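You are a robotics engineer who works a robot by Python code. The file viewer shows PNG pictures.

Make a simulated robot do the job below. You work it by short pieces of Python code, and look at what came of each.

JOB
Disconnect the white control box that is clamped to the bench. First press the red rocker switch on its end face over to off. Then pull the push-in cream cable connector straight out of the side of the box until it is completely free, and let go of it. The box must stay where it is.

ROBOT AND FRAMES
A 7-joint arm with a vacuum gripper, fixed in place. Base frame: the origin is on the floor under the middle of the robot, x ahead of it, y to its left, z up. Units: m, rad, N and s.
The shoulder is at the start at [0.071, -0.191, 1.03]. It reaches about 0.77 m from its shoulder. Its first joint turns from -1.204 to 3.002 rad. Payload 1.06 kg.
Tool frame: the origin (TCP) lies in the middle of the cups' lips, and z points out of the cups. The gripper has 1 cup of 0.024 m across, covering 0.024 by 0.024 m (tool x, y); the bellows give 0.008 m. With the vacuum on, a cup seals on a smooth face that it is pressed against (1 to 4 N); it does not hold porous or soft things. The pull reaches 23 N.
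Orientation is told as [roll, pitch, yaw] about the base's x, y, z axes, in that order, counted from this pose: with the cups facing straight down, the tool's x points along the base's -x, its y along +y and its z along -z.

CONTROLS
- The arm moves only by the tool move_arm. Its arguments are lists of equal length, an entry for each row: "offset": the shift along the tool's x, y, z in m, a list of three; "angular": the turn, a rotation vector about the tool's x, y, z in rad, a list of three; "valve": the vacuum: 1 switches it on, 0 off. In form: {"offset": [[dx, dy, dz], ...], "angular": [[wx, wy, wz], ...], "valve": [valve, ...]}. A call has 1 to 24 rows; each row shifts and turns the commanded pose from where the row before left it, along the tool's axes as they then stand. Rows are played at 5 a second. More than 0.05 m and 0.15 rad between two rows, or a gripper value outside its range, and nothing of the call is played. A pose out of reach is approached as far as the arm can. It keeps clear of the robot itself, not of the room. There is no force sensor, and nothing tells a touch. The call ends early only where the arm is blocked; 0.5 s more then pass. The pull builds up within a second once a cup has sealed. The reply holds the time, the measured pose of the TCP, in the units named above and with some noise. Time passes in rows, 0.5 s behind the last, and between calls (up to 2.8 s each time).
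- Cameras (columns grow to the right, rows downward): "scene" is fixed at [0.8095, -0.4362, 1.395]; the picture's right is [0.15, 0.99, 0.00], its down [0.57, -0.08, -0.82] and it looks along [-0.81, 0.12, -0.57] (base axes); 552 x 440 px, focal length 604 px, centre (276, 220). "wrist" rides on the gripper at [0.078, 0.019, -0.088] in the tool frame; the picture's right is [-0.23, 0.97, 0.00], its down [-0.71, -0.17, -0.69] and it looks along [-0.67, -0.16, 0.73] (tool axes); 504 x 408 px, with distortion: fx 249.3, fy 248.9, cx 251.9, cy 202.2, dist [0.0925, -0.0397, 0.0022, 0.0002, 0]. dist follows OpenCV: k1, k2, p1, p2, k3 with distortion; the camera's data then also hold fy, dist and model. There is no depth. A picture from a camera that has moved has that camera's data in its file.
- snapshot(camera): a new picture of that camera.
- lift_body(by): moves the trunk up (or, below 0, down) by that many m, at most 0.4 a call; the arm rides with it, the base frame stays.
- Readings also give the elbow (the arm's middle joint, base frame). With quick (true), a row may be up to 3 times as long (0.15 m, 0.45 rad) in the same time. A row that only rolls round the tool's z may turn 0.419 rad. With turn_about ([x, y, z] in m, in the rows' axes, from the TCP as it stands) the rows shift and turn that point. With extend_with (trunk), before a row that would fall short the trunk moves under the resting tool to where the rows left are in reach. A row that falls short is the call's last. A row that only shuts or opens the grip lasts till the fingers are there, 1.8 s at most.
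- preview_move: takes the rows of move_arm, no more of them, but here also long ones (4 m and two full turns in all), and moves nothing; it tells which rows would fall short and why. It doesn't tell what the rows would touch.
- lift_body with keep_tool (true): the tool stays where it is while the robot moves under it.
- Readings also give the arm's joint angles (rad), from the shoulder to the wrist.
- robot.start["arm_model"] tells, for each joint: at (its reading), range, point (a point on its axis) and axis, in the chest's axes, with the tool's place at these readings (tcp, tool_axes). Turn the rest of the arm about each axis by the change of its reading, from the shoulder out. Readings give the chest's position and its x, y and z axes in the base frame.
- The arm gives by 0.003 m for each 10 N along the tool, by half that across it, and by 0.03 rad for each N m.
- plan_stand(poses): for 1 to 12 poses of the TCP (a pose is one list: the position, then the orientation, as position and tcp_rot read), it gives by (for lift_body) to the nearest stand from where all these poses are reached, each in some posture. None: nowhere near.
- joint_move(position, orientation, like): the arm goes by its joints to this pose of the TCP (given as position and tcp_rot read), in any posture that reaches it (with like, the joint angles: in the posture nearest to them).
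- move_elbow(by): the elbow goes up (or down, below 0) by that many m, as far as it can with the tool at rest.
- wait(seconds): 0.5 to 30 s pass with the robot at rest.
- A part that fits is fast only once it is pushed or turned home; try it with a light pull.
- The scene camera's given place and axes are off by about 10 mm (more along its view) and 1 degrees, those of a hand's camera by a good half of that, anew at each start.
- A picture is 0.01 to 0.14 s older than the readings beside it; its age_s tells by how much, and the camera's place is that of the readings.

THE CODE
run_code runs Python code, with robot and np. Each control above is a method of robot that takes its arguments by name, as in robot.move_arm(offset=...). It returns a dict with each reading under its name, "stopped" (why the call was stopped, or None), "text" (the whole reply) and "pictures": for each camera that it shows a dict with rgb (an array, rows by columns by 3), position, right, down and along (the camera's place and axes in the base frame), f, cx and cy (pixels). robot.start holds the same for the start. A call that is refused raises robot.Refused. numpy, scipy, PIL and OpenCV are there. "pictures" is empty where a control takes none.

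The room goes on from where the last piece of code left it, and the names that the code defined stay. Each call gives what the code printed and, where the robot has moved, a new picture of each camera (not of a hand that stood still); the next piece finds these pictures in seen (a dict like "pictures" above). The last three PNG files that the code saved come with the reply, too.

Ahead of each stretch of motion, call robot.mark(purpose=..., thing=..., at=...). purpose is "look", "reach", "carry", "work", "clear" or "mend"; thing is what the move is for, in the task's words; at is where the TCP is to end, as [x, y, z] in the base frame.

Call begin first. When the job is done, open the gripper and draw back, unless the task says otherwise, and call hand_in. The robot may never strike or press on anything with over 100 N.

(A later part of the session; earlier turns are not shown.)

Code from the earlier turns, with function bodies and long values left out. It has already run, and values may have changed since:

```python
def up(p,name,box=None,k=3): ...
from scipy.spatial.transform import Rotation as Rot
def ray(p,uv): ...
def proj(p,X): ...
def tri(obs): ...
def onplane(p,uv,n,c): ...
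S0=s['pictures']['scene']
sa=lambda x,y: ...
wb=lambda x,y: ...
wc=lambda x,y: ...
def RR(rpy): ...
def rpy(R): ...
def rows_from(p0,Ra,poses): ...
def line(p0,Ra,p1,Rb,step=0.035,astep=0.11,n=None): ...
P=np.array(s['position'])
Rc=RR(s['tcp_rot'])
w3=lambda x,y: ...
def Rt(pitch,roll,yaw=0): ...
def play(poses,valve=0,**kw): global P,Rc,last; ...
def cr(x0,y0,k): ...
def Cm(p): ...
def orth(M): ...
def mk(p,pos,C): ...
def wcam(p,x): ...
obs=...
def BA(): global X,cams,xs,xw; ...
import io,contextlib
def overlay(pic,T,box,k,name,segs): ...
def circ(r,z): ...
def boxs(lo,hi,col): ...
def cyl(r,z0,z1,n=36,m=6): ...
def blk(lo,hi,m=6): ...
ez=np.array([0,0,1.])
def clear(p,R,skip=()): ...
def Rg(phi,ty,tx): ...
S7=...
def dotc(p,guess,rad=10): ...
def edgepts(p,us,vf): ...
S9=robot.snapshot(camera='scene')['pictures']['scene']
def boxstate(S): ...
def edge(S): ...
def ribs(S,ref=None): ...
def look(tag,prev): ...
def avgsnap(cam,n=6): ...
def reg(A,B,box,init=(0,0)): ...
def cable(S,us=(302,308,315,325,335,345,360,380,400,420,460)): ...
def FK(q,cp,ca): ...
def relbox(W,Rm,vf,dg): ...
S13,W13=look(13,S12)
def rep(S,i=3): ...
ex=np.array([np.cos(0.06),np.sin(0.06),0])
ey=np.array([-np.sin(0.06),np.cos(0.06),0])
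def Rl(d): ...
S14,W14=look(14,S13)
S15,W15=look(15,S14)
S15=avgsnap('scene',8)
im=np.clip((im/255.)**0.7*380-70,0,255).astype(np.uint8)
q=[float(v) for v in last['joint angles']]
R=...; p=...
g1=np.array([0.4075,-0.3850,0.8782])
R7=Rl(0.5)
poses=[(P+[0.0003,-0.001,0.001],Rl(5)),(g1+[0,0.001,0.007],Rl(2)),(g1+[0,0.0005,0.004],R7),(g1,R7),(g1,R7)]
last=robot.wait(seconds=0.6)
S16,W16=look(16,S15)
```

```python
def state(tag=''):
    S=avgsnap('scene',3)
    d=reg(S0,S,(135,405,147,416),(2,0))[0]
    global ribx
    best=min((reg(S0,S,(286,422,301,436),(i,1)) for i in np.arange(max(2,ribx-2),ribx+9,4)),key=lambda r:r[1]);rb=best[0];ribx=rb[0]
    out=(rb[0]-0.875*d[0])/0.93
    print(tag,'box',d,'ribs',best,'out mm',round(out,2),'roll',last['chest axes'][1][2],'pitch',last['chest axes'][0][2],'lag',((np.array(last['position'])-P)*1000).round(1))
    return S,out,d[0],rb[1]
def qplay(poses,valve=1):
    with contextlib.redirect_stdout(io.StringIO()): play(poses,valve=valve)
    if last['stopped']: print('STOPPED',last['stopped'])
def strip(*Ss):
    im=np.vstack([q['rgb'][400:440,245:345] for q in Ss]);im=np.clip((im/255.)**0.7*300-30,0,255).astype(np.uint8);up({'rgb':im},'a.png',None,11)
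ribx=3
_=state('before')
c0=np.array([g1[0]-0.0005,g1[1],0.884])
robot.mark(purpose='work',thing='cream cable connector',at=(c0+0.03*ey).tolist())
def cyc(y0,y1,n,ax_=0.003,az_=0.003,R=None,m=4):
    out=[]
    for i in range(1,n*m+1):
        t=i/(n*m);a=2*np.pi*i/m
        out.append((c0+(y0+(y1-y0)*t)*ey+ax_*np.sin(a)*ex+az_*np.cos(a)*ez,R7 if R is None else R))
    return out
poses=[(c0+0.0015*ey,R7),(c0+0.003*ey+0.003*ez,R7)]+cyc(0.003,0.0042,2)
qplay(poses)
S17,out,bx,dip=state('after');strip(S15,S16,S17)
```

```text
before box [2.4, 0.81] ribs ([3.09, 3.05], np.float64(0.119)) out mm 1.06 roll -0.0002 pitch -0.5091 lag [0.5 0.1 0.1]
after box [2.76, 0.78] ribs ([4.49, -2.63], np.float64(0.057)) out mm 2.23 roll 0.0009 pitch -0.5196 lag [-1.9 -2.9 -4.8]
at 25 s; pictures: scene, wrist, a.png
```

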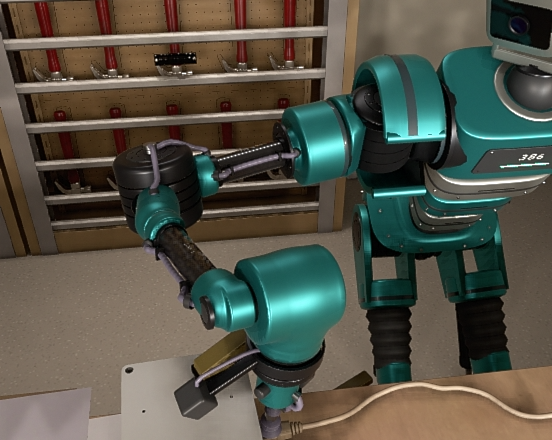

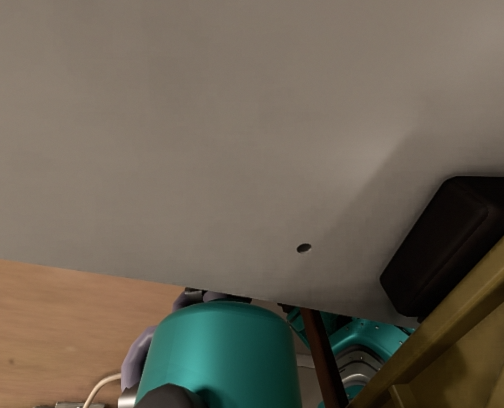

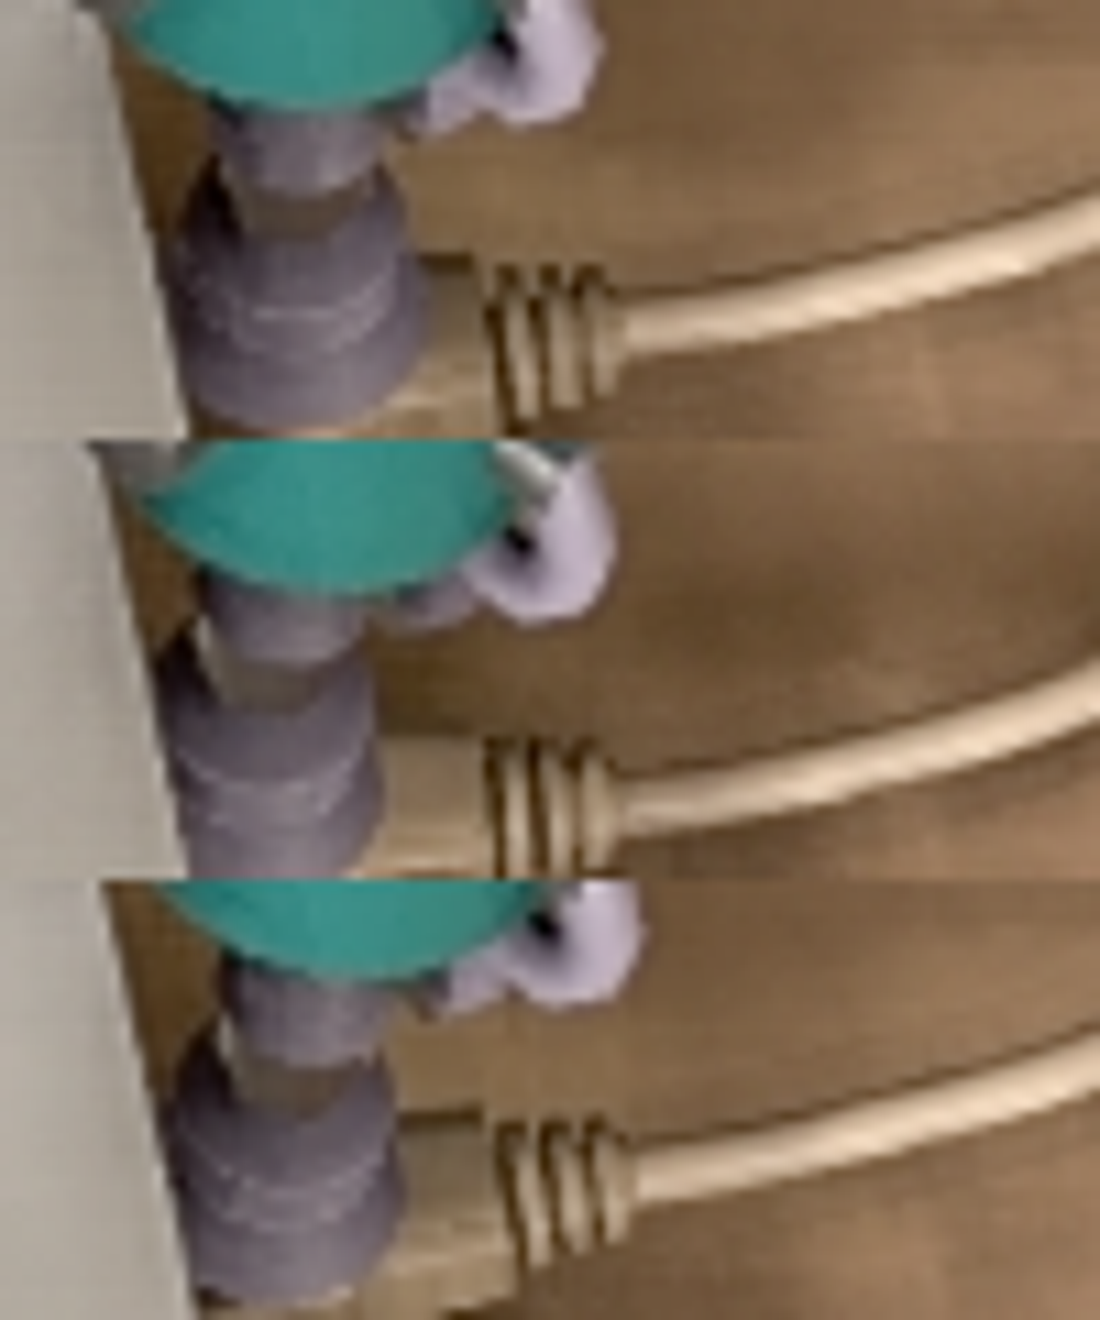

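```python
qplay(cyc(0.0042,0.0064,3))
S18,out,bx,dip=state('after');strip(S16,S17,S18);print(last['text'])
```

```text
after box [2.7, 0.78] ribs ([6.43, -4.91], np.float64(0.161)) out mm 4.37 roll 0.0008 pitch -0.5195 lag [-1.7 -2.2 -1.7]
time_s: 28.3
position: [0.4049, -0.3808, 0.8853]
tcp_rot: [0.101, 0.069, 2.318]
joint angles: [1.824, 1.349, -1.094, 1.714, -1.712, 1.834, 1.15]
elbow: [0.1591, -0.4784, 1.0201]
joints allow a turn about the tool's z of: [1.745, -4.014]
trunk travel left (down, up): [-0.329, 0.163]
chest position: [0.055, -0.0009, 1.043]
chest axes: [[0.8545, 0.0004, -0.5195], [0.0, 1.0, 0.0008], [0.5195, -0.0007, 0.8545]]
at 28 s; pictures: scene, wrist, a.png
```

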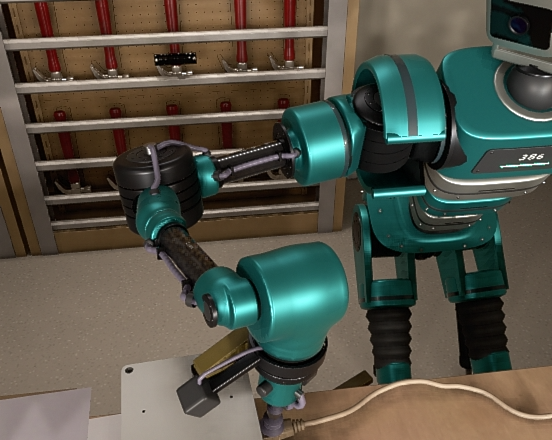

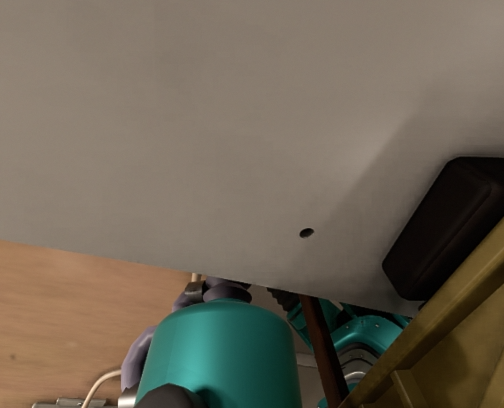

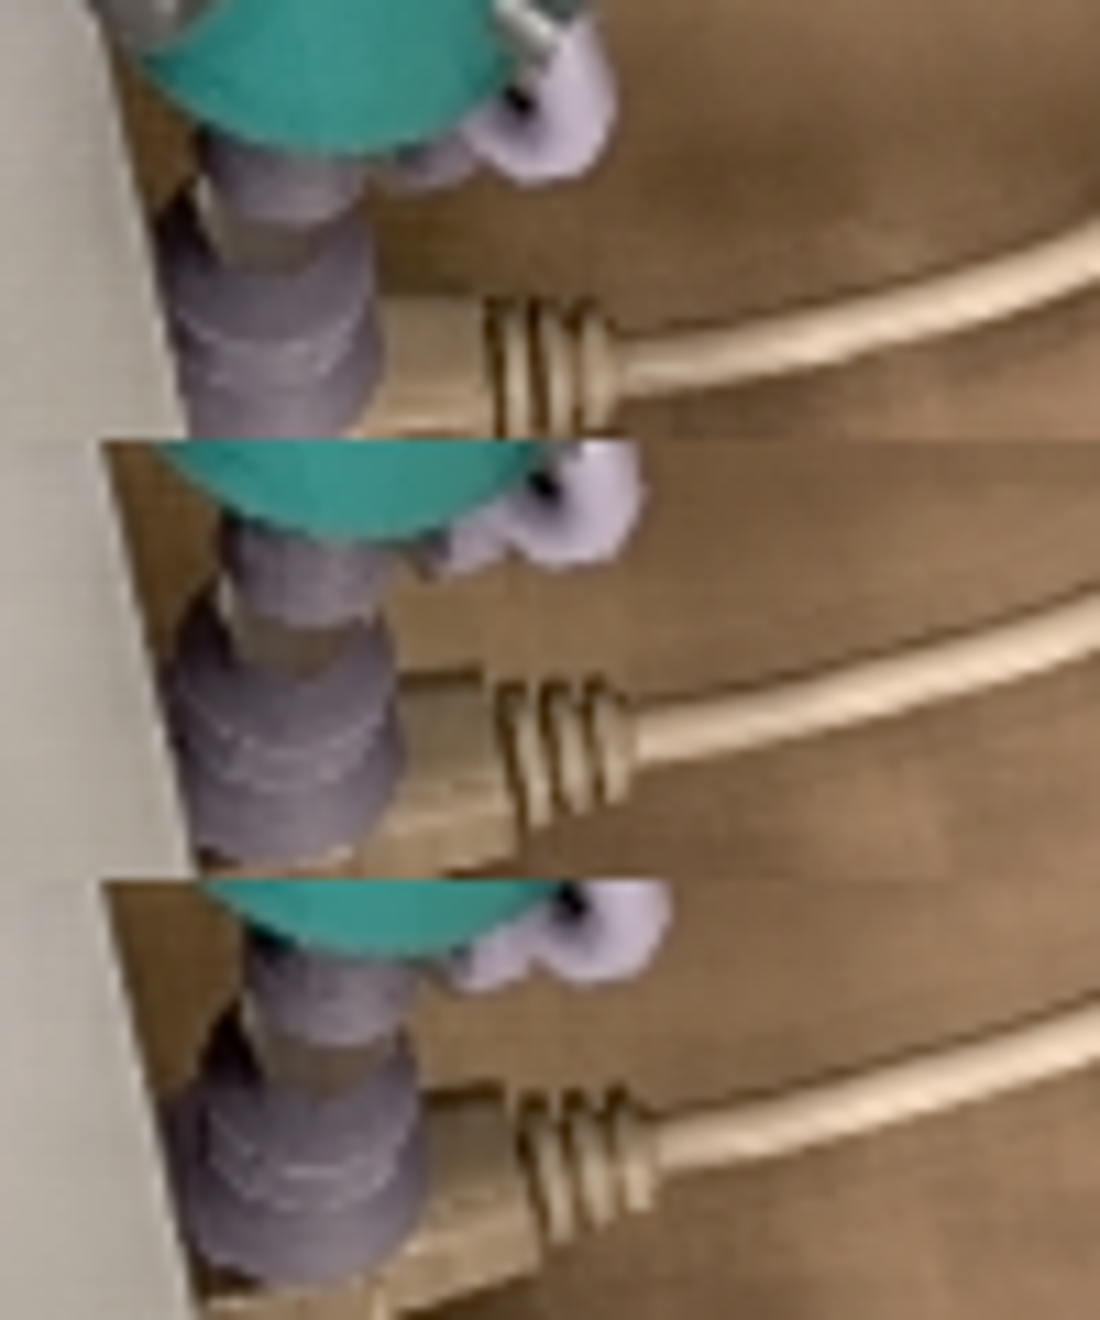

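```python
c0[2]=0.8822
poses=cyc(0.0064,0.0100,3,az_=0.0025)
poses=[(p,Rl(0.5+2.5*(i+1)/len(poses))) for i,(p,R) in enumerate(poses)]
qplay(poses[:-1]+[(poses[-1][0]-0.001*ez,poses[-1][1])])
S19,out,bx,dip=state('after');strip(S17,S18,S19);print(last['text'])
```

```text
after box [2.7, 0.78] ribs ([9.83, -5.55], np.float64(0.107)) out mm 8.03 roll 0.0003 pitch -0.5193 lag [-2.2 -1.  -0.8]
time_s: 31.2
position: [0.4042, -0.376, 0.8829]
tcp_rot: [0.071, 0.033, 2.314]
joint angles: [1.803, 1.354, -1.082, 1.705, -1.674, 1.812, 1.143]
elbow: [0.1607, -0.4782, 1.0188]
joints allow a turn about the tool's z of: [1.745, -4.014]
trunk travel left (down, up): [-0.329, 0.163]
chest position: [0.0542, -0.0008, 1.0421]
chest axes: [[0.8546, 0.0002, -0.5193], [0.0, 1.0, 0.0003], [0.5193, -0.0003, 0.8546]]
at 31 s; pictures: scene, wrist, a.png
```

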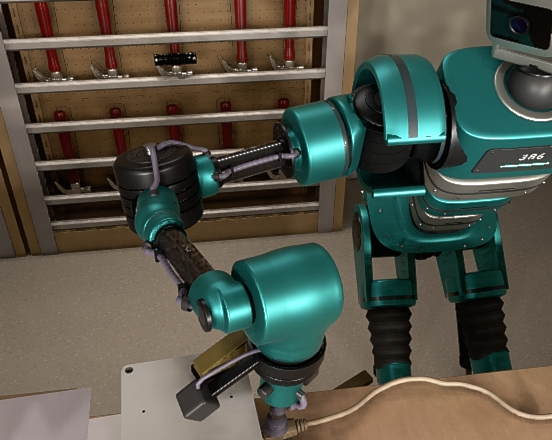

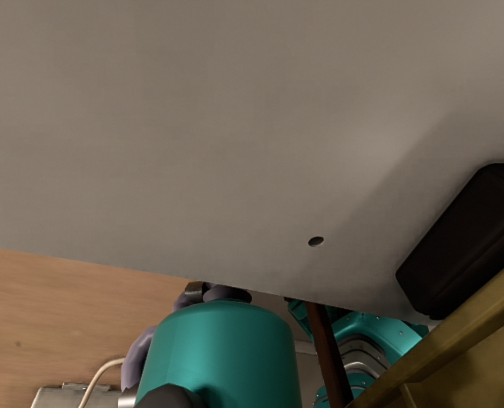

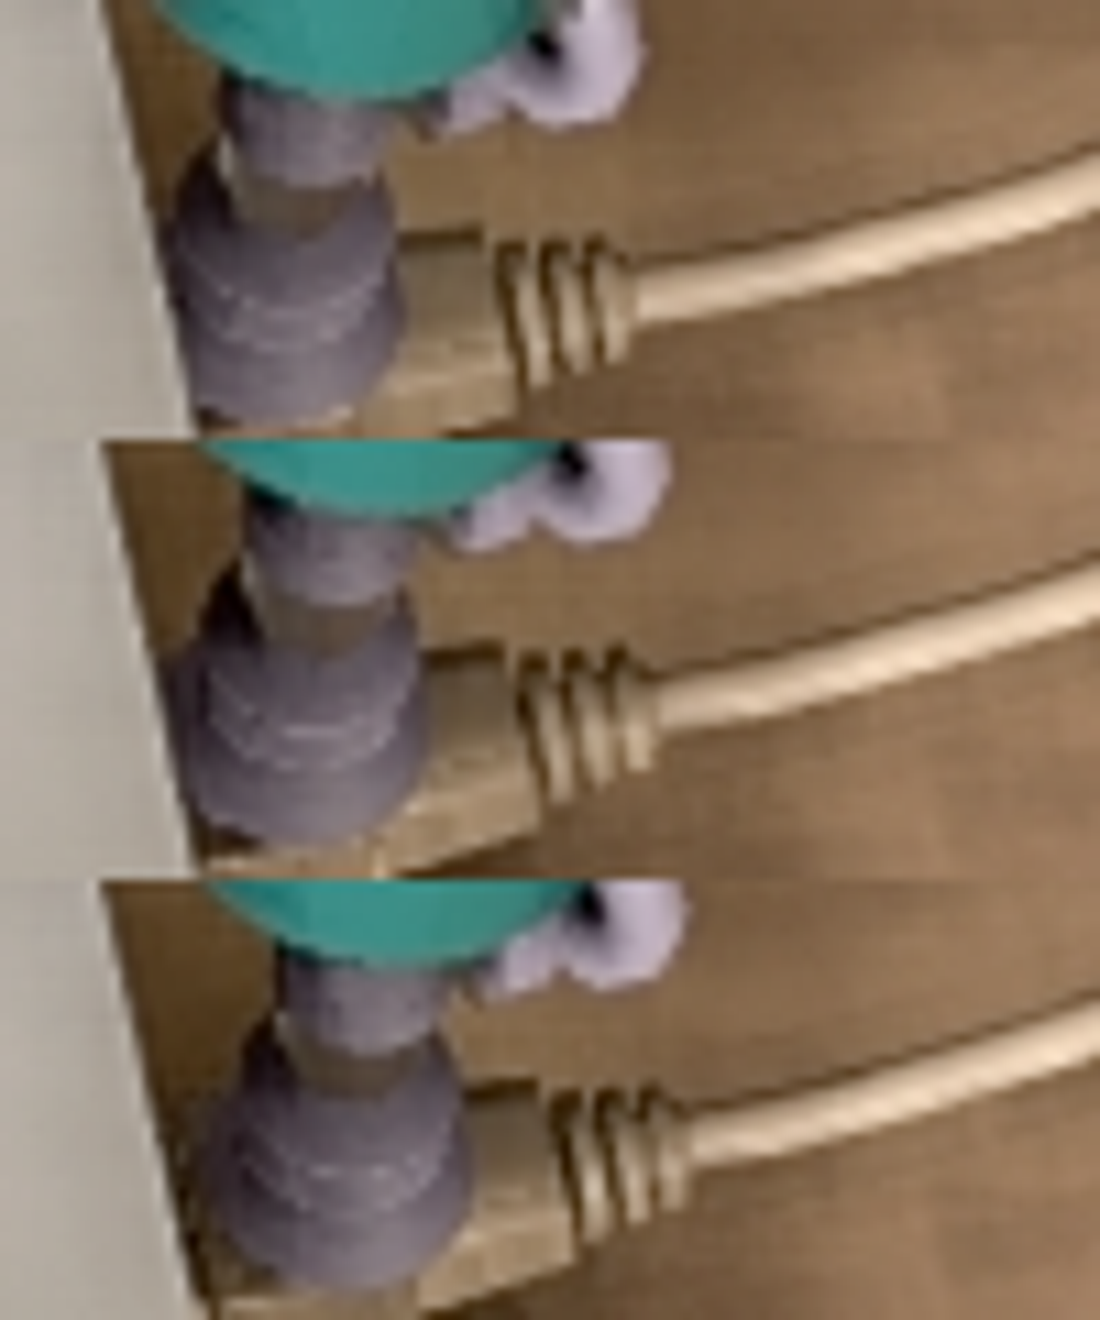

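```python
q=P+0.006*ey-0.0035*ez+0.001*ex
qplay([(P+0.001*ey-0.002*ez+0.0005*ex,Rl(3.3)),(P+0.0025*ey-0.0035*ez+0.001*ex,Rl(3.7)),(P+0.004*ey-0.0035*ez+0.001*ex,Rl(4.1)),(q,Rl(4.5))])
ribx=11
S20,out,bx,dip=state('after');strip(S18,S19,S20);print(last['text'])
```

```text
after box [2.65, 0.76] ribs ([16.89, -3.16], np.float64(0.054)) out mm 15.67 roll 0.0 pitch -0.5192 lag [-1.5 -0.5 -1. ]
time_s: 32.2
position: [0.4055, -0.3695, 0.8792]
tcp_rot: [0.063, 0.02, 2.321]
joint angles: [1.796, 1.342, -1.082, 1.705, -1.665, 1.803, 1.155]
elbow: [0.1618, -0.4775, 1.0156]
joints allow a turn about the tool's z of: [1.745, -4.014]
trunk travel left (down, up): [-0.329, 0.163]
chest position: [0.0541, -0.0005, 1.0421]
chest axes: [[0.8547, 0.0, -0.5192], [0.0, 1.0, 0.0], [0.5192, 0.0, 0.8547]]
at 32 s; pictures: scene, wrist, a.png
```

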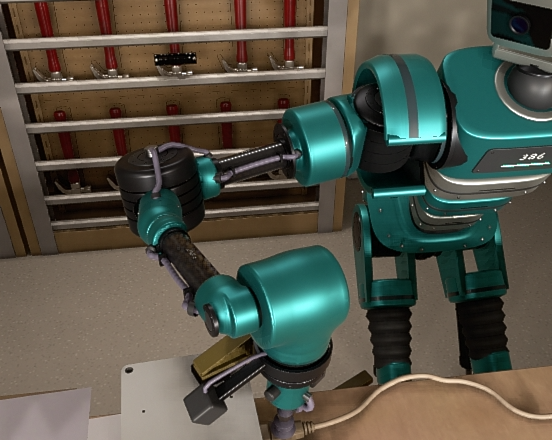

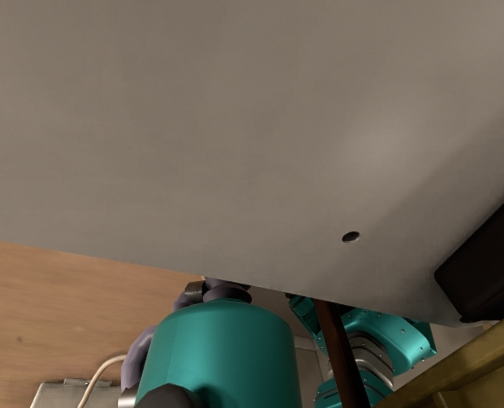

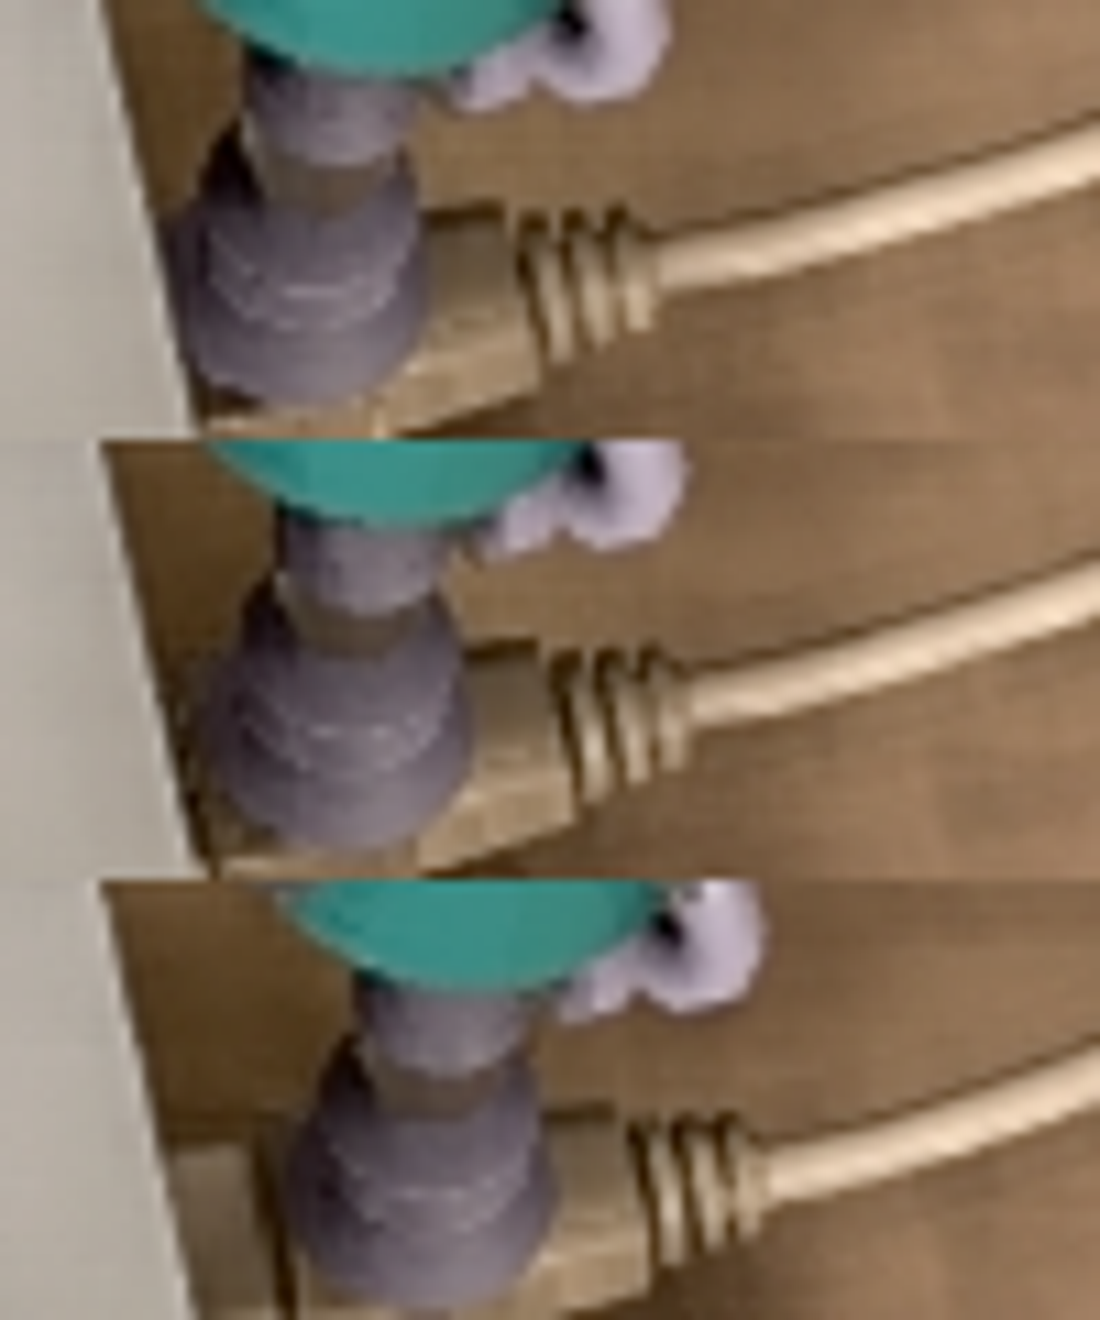

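```python
q=P+0.020*ey
poses=[(P+d*ey,Rl(4.5+2*d/0.02)) for d in (0.003,0.008,0.014,0.020)]
print([clear(p,R)[:2] for p,R in poses])
robot.mark(purpose='work',thing='cream cable connector',at=q.tolist())
qplay(poses);print(last['text'])
S21=avgsnap('scene',3);W21=robot.snapshot(camera='wrist')['pictures']['wrist']
print(reg(S0,S21,(135,405,147,416),(2,0)))
strip(S19,S20,S21);up(S21,'b.png',(230,330,552,440),4)
```

```text
[[(0.0128, 'flange', 'arm'), (0.0137, 'flange', 'head')], [(0.0137, 'flange', 'head'), (0.0142, 'flange', 'arm')], [(0.0151, 'flange', 'head'), (0.0159, 'flange', 'arm')], [(0.0161, 'flange', 'head'), (0.0176, 'flange', 'arm')]]
time_s: 33.4
position: [0.4045, -0.348, 0.8799]
tcp_rot: [0.043, -0.009, 2.317]
joint angles: [1.787, 1.316, -1.073, 1.733, -1.63, 1.799, 1.215]
elbow: [0.171, -0.48, 1.0123]
joints allow a turn about the tool's z of: [1.745, -4.189]
trunk travel left (down, up): [-0.329, 0.163]
chest position: [0.0541, -0.0005, 1.0421]
chest axes: [[0.8546, 0.0, -0.5192], [0.0, 1.0, 0.0], [0.5192, 0.0, 0.8546]]
([2.66, 0.74], np.float64(0.016))
at 33 s; pictures: scene, wrist, a.png, b.png
```

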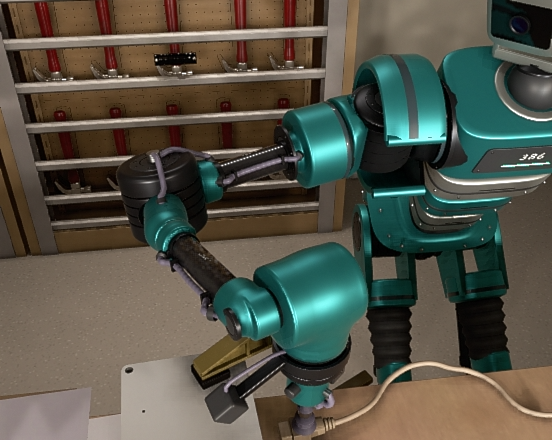

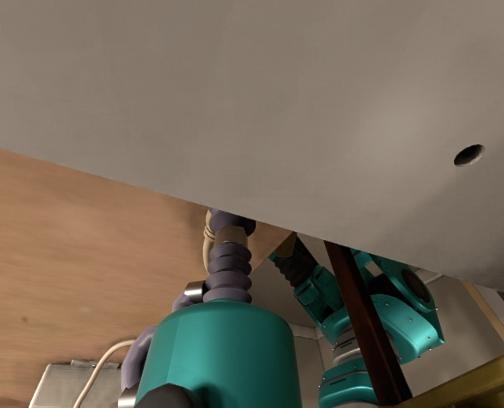

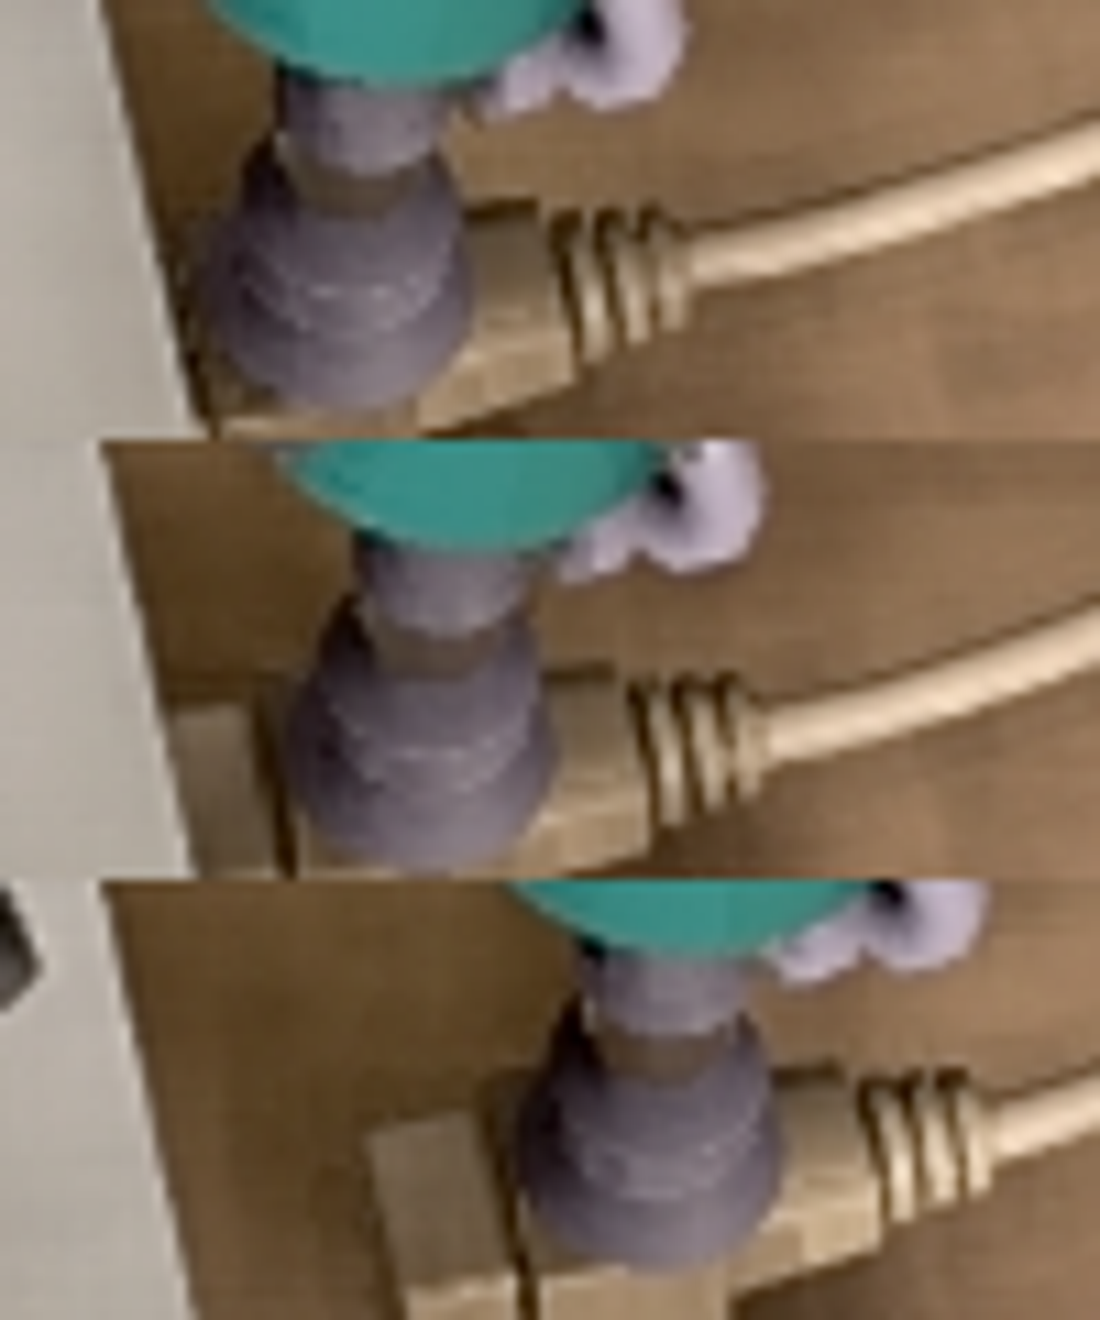

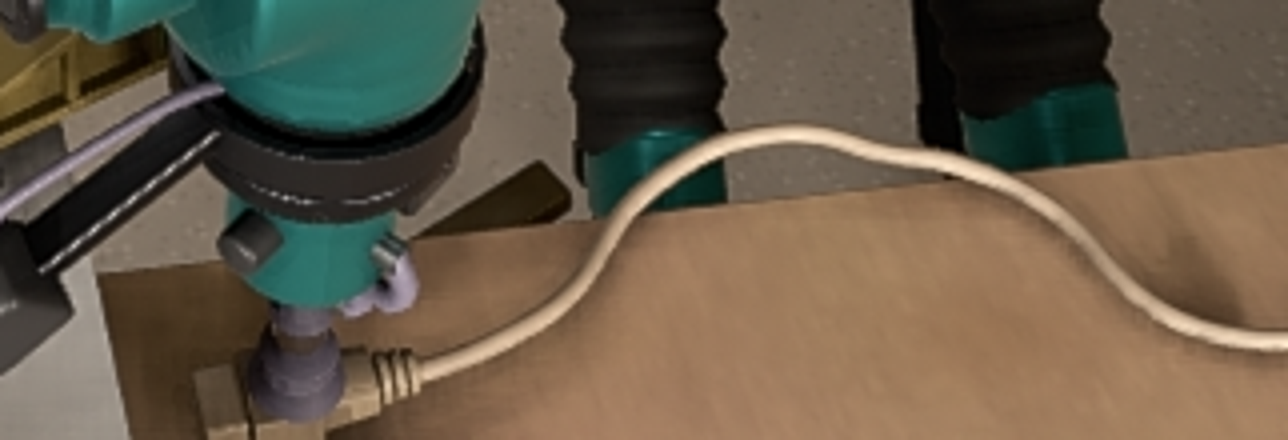

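```python
P0=P.copy();Rd=Rot.from_rotvec(np.radians(-2)*ey).as_matrix()@Rl(7.5);print(Rd[:,2])
put=P0+0.030*ex+0.006*ey;put[2]=0.8705
poses=[(P0+0.008*ex+0.003*ey,Rc),(P0+0.02*ex+0.005*ey-0.002*ez,Rd),(put+0.004*ez-0.002*ex,Rd),(put,Rd)]
print([clear(p,R)[:2] for p,R in poses])
robot.mark(purpose='carry',thing='cream cable connector',at=put.tolist())
qplay(poses);print(last['text'])
endp=put+0.11*ez+0.01*ey
robot.mark(purpose='clear',thing='cream cable connector',at=endp.tolist())
qplay([(put,Rd),(put+0.001*ez,Rd),(put+0.005*ez,Rd),(put+0.02*ez,Rd),(put+0.05*ez+0.003*ey,Rd),(put+0.085*ez+0.007*ey,Rd),(endp,Rd)],valve=0);print(last['text'])
W22=robot.snapshot(camera='wrist')['pictures']['wrist'];S22=avgsnap('scene',3)
up(W22,'a.png',None,3);up(S22,'b.png',(100,320,552,440),3)
print(reg(S0,S22,(135,405,147,416),(2,0)),reg(S0,S22,(117,361,136,378),(1,0)),np.array(edge(S22))-edge(S0))
```

```text
[-1.95178263e-03  3.84309455e-04 -9.99998021e-01]
[[(0.0219, 'cam', 'box'), (0.0247, 'flange', 'head')], [(0.0205, 'cam', 'box'), (0.032, 'knob', 'box')], [(0.0168, 'cam', 'box'), (0.0331, 'knob', 'box')], [(0.0128, 'cam', 'box'), (0.031, 'flange', 'box')]]
time_s: 34.5
position: [0.435, -0.341, 0.875]
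tcp_rot: [0.003, 0.001, 2.318]
joint angles: [1.787, 1.236, -1.07, 1.641, -1.669, 1.77, 1.19]
elbow: [0.1882, -0.4664, 1.0028]
joints allow a turn about the tool's z of: [1.745, -4.189]
trunk travel left (down, up): [-0.329, 0.163]
chest position: [0.0537, -0.0005, 1.0423]
chest axes: [[0.8552, -0.0002, -0.5183], [0.0, 1.0, -0.0004], [0.5183, 0.0003, 0.8552]]
time_s: 36.6
position: [0.4367, -0.3325, 0.9814]
tcp_rot: [0.003, 0.001, 2.318]
joint angles: [2.103, 1.161, -1.124, 1.559, -1.585, 2.009, 1.216]
elbow: [0.2151, -0.457, 1.046]
joints allow a turn about the tool's z of: [1.745, -4.189]
trunk travel left (down, up): [-0.329, 0.163]
chest position: [0.0529, 0.0, 1.0451]
chest axes: [[0.8562, 0.0, -0.5167], [0.0, 1.0, 0.0001], [0.5167, -0.0001, 0.8562]]
([2.66, 0.75], np.float64(0.016)) ([1.39, 0.94], np.float64(0.007)) [2.71 2.91 2.95 3.22 3.43 3.73 3.89]
at 37 s; pictures: scene, wrist, a.png, b.png
```

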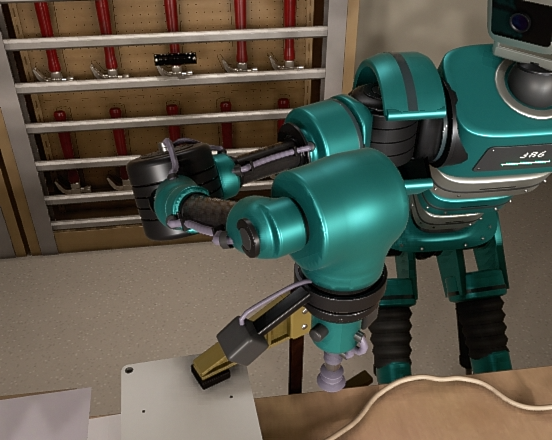

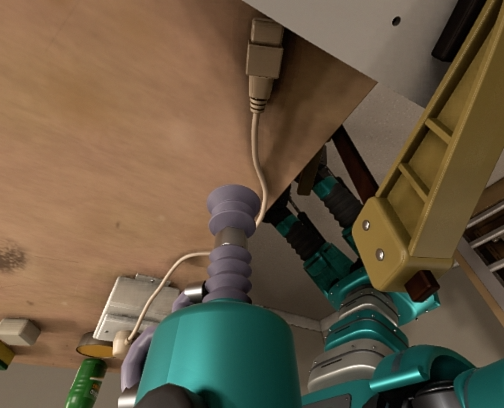

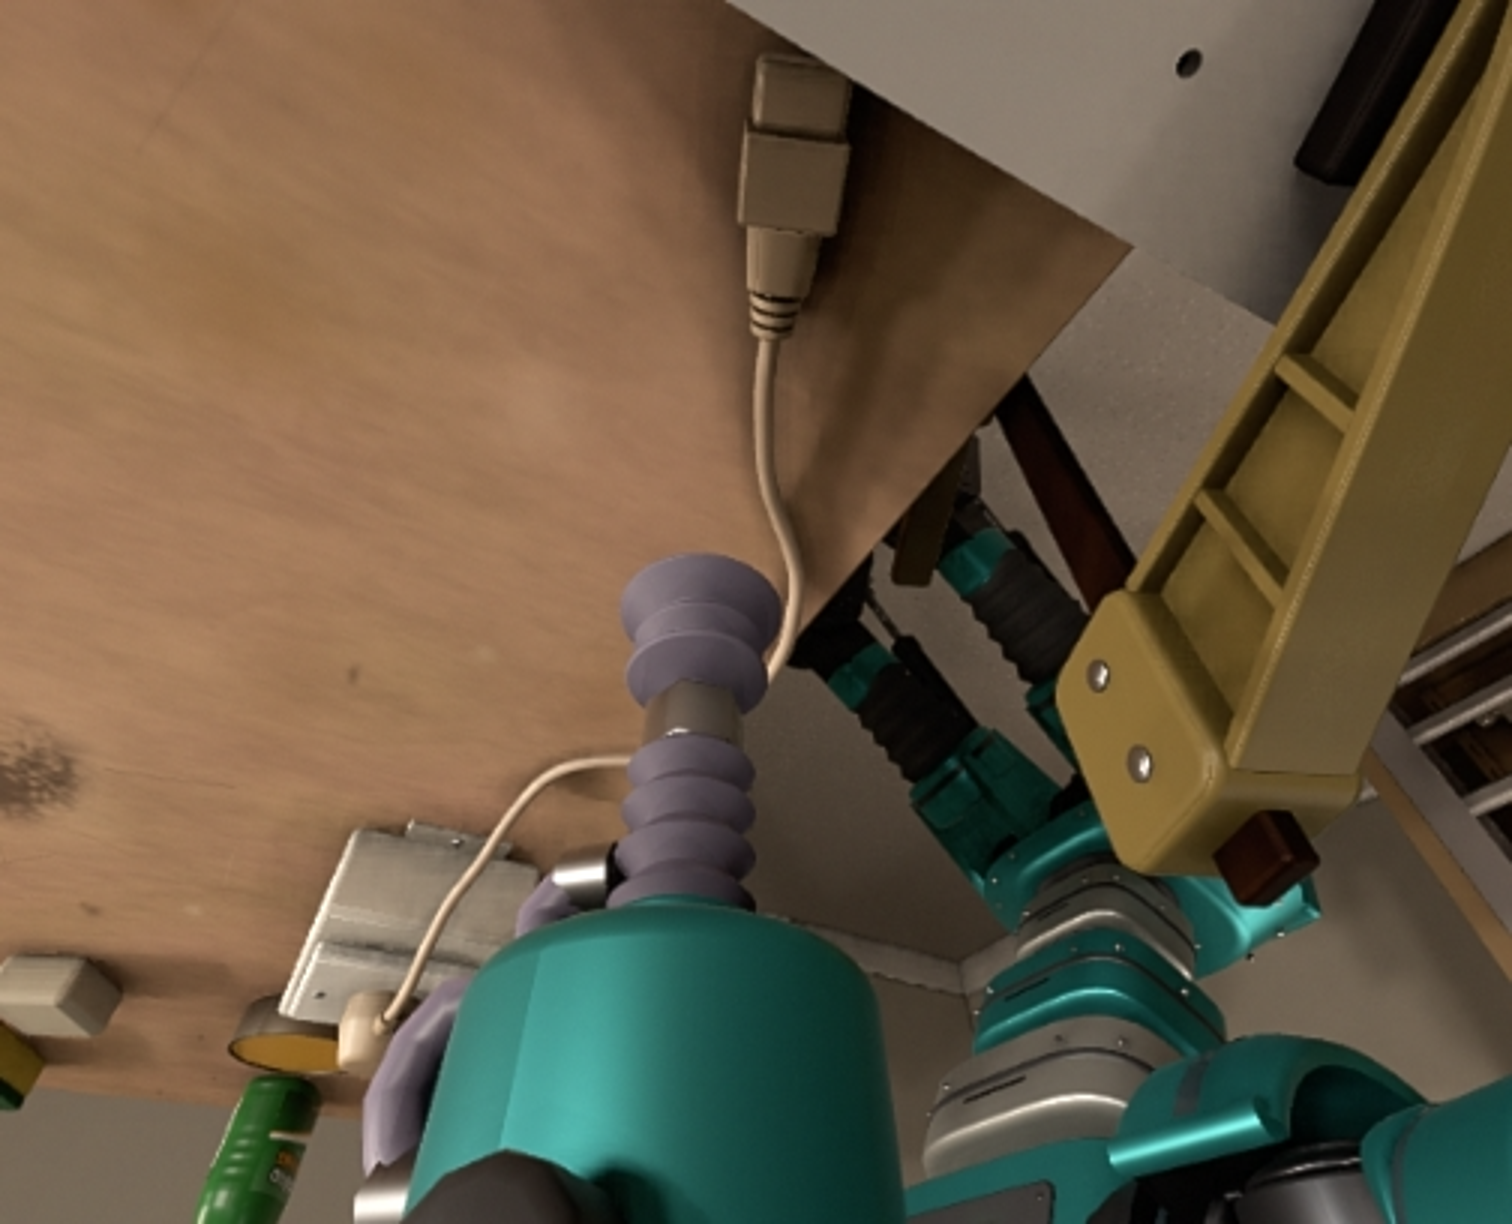

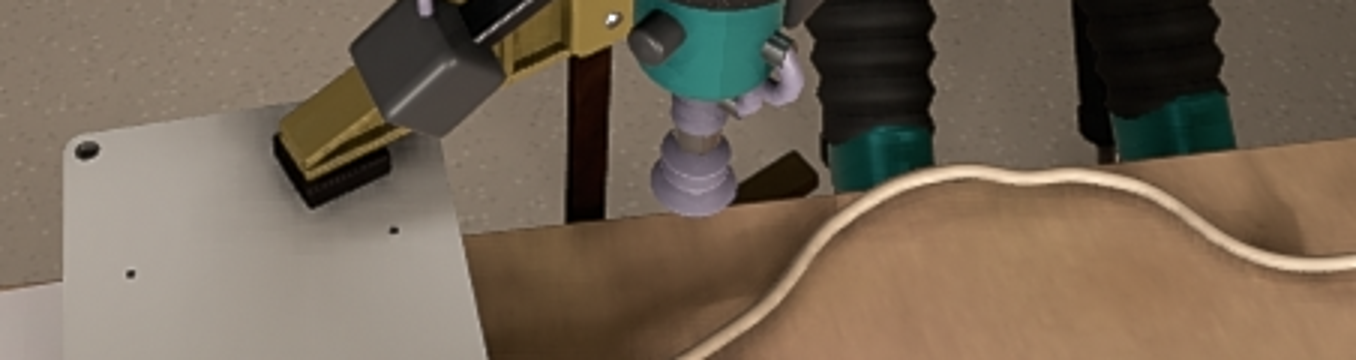

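```python
c=wcam(W22,xw)
E=[onplane(c,w3(*q),[0,0,1],0.9395) for q in [(728,2),(940,135),(1130,247)]];print(E)
t=(E[0]-E[2]);t/=np.linalg.norm(t);nn=np.array([-t[1],t[0],0]);print(nn)
im=np.clip((W22['rgb']/255.)**0.7*340-40,0,255).astype(np.uint8);up({'rgb':im},'a.png',(225,0,315,120),9)
for z in (0.871,0.874):
    pts={n:onplane(c,w3(*q),[0,0,1],z) for n,q in dict(noseL=(760,57),noseR=(851,72),bodyFL=(748,131),bodyFR=(850,143),bodyRL=(744,226),bodyRR=(836,237)).items()}
    print(z,{n:(p.tolist(),round(float((p-E[1])@nn),4)) for n,p in pts.items()},np.linalg.norm(pts['bodyFL']-pts['bodyFR']))
for n,box in (('sA',(117,361,136,378)),('dot',(135,405,147,416)),('dot5',(223,392,235,403))):
    d=reg(S0,S22,box,(2,0))[0];u=np.array(obs[n]['S']);print(n,onplane(cams['S'],u+d,[0,0,1],.9395)-onplane(cams['S'],u,[0,0,1],.9395))
```

```text
[array([ 0.4642, -0.3968,  0.9395]), array([ 0.4317, -0.3988,  0.9395]), array([ 0.3968, -0.4011,  0.9395])]
[-0.06366878  0.99797109  0.        ]
0.871 {'noseL': ([0.4528, -0.386, 0.871], 0.0114), 'noseR': ([0.4352, -0.393, 0.871], 0.0056), 'bodyFL': ([0.4489, -0.3737, 0.871], 0.024), 'bodyFR': ([0.4283, -0.3827, 0.871], 0.0163), 'bodyRL': ([0.4406, -0.3569, 0.871], 0.0412), 'bodyRR': ([0.4204, -0.3655, 0.871], 0.034)} 0.022480213522117633
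0.874 {'noseL': ([0.4531, -0.3863, 0.874], 0.0111), 'noseR': ([0.4357, -0.3933, 0.874], 0.0052), 'bodyFL': ([0.4492, -0.3743, 0.874], 0.0233), 'bodyFR': ([0.4289, -0.3831, 0.874], 0.0158), 'bodyRL': ([0.4411, -0.3577, 0.874], 0.0404), 'bodyRR': ([0.4211, -0.3662, 0.874], 0.0332)} 0.02212532485637214
sA [0.0014 0.0014 0.    ]
dot [0.0012 0.0024 0.    ]
dot5 [-0.0004  0.0024  0.    ]
at 37 s; pictures: a.png
```

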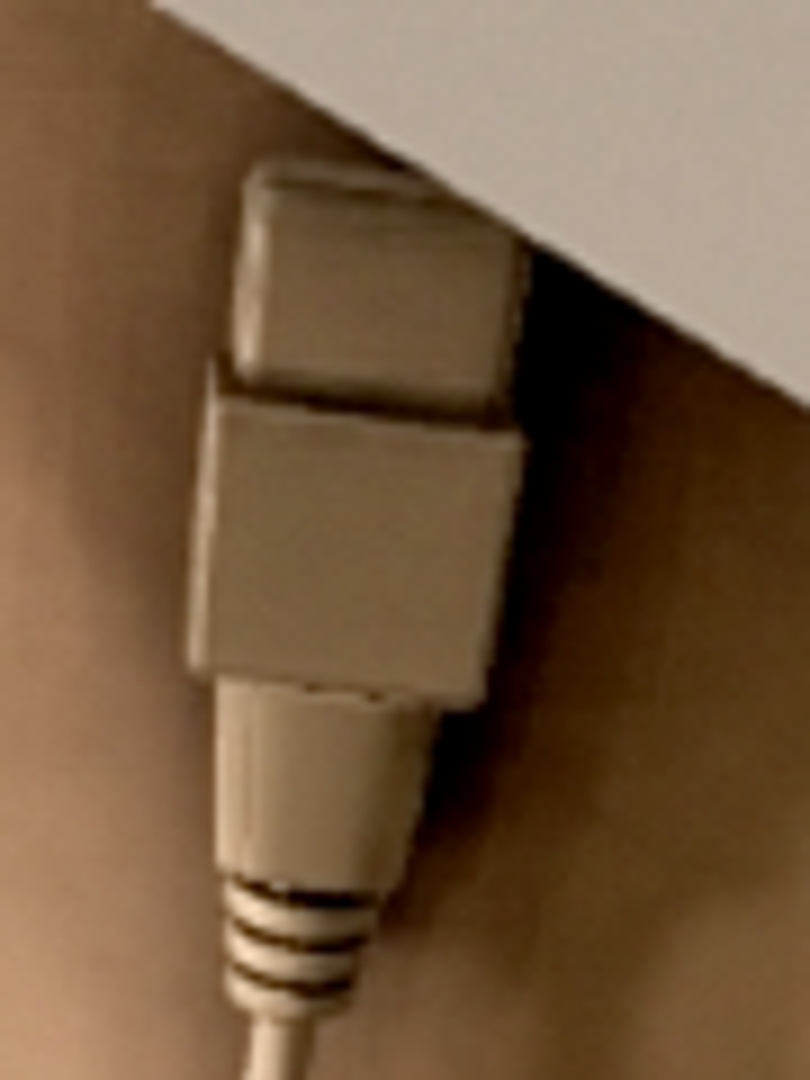

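```python
last=robot.wait(seconds=2.0)
W23=avgsnap('wrist',3)
print('connector',reg(W22,W23,(240,25,290,115)),'lid dot',reg(W22,W23,(385,10,408,33)),'clamp',reg(W22,W23,(355,215,395,265)))
c=wcam(W23,xw)
im=np.hstack([q['rgb'][0:120,225:315] for q in (W22,W23)]);im=np.clip((im/255.)**0.7*340-40,0,255).astype(np.uint8);up({'rgb':im},'a.png',None,8)
```

```text
connector ([0.01, 0.0], np.float64(0.0)) lid dot ([0.05, -0.05], np.float64(0.0)) clamp ([0.12, 0.04], np.float64(0.003))
at 39 s; pictures: scene, wrist, a.png
```

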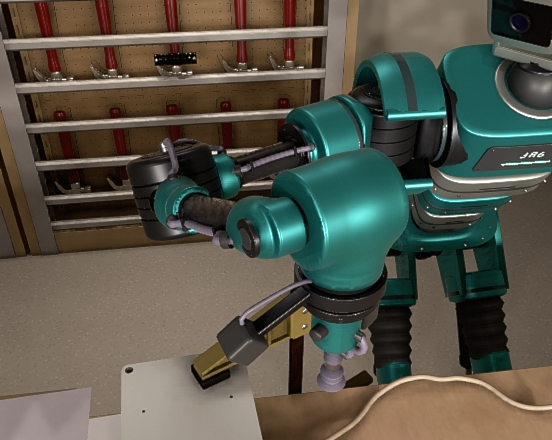

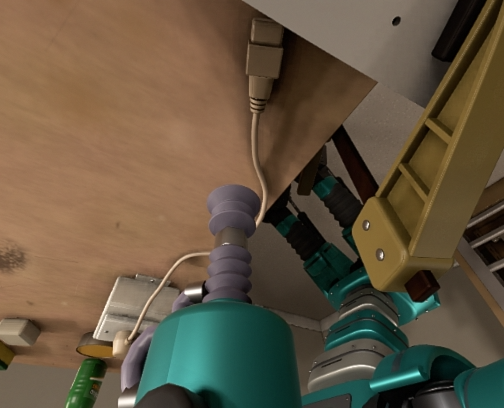

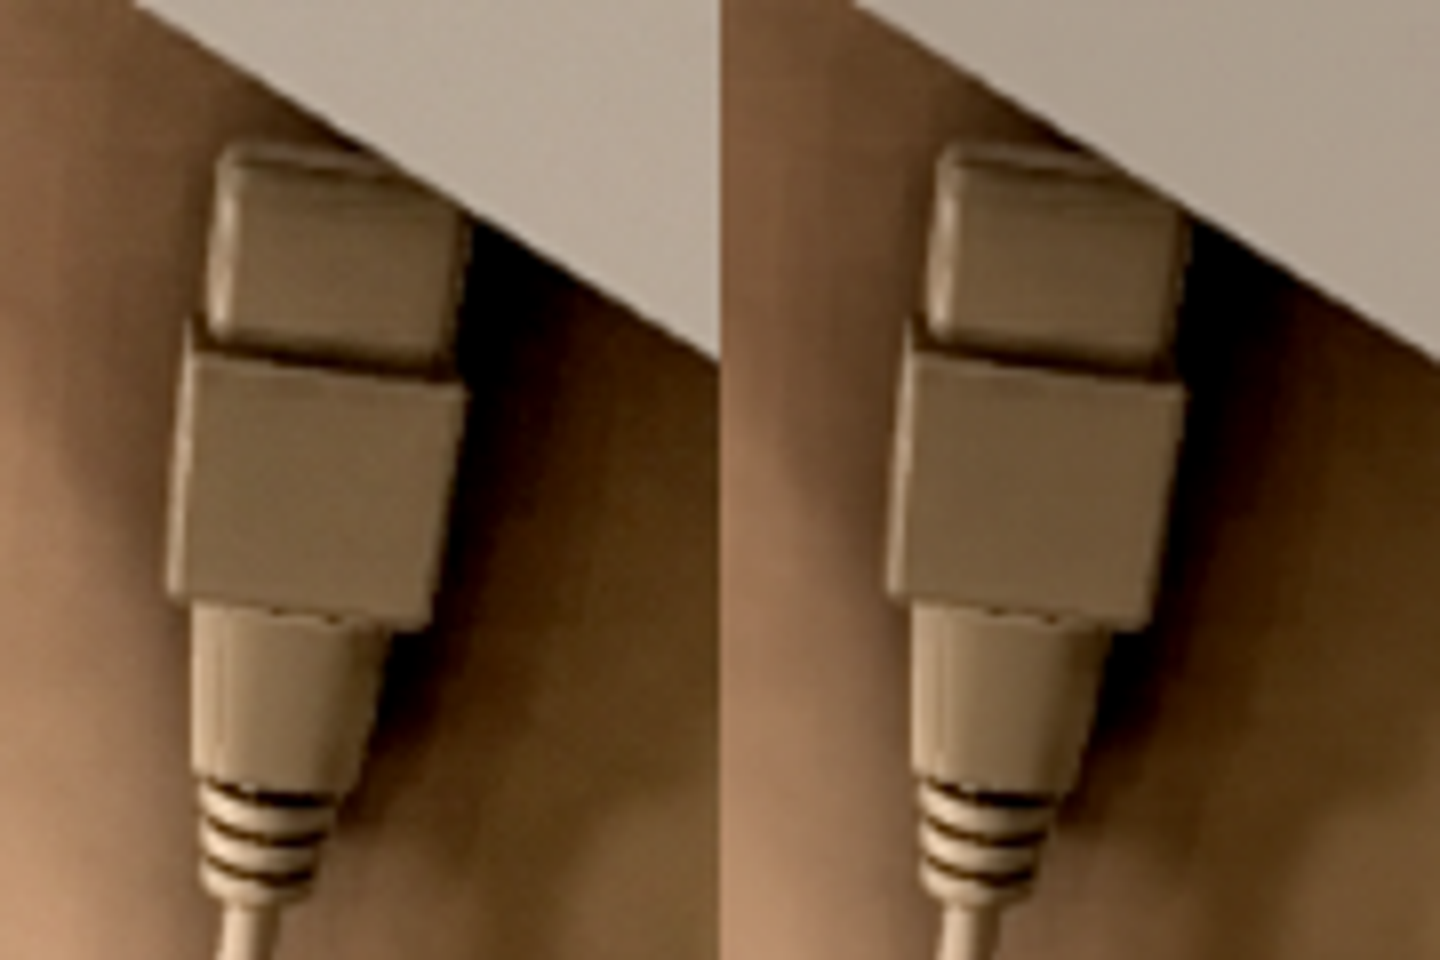

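```python
c9=cr(225,0,9)
E=[onplane(c,c9(*q),[0,0,1],0.9395) for q in [(155,0),(808,405)]];t=E[0]-E[1];t/=np.linalg.norm(t);nn=np.array([-t[1],t[0],0])
for n,q,z in [('front top L',(255,187),.870),('front top mid',(450,212),.870),('front top R (extrap.)',(525,222),.870),('front bottom L',(265,160),.859),('front bottom R (extrap.)',(515,192),.859),('body FL',(218,398),.8715),('body FR',(525,432),.8715)]:
    p=onplane(c,c9(*q),[0,0,1],z);print(n,p,round(float((p-E[0])@nn)*1000,1),'mm off wall; along wall from socket',round(float((p-np.array([0.4064,-0.4,0]))@t)*1000,1))
print('clearance of hand',clear(P,Rc)[:3])
```

```text
front top L [ 0.4525 -0.385   0.87  ] 12.5 mm off wall; along wall from socket 47.0
front top mid [ 0.4401 -0.3904  0.87  ] 7.9 mm off wall; along wall from socket 34.3
front top R (extrap.) [ 0.4352 -0.3925  0.87  ] 6.1 mm off wall; along wall from socket 29.2
front bottom L [ 0.4518 -0.3854  0.859 ] 12.1 mm off wall; along wall from socket 46.3
front bottom R (extrap.) [ 0.435  -0.3926  0.859 ] 6.0 mm off wall; along wall from socket 29.0
body FL [ 0.449  -0.3734  0.8715] 24.3 mm off wall; along wall from socket 44.3
body FR [ 0.4285 -0.3825  0.8715] 16.6 mm off wall; along wall from socket 23.2
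clearance of hand [(0.0536, 'valve', 'head'), (0.0551, 'valve', 'arm'), (0.0601, 'stem', 'box')]
at 39 s; pictures: none, as the robot has not moved
```

Request:
hand_in()

```text
Handed in.
```

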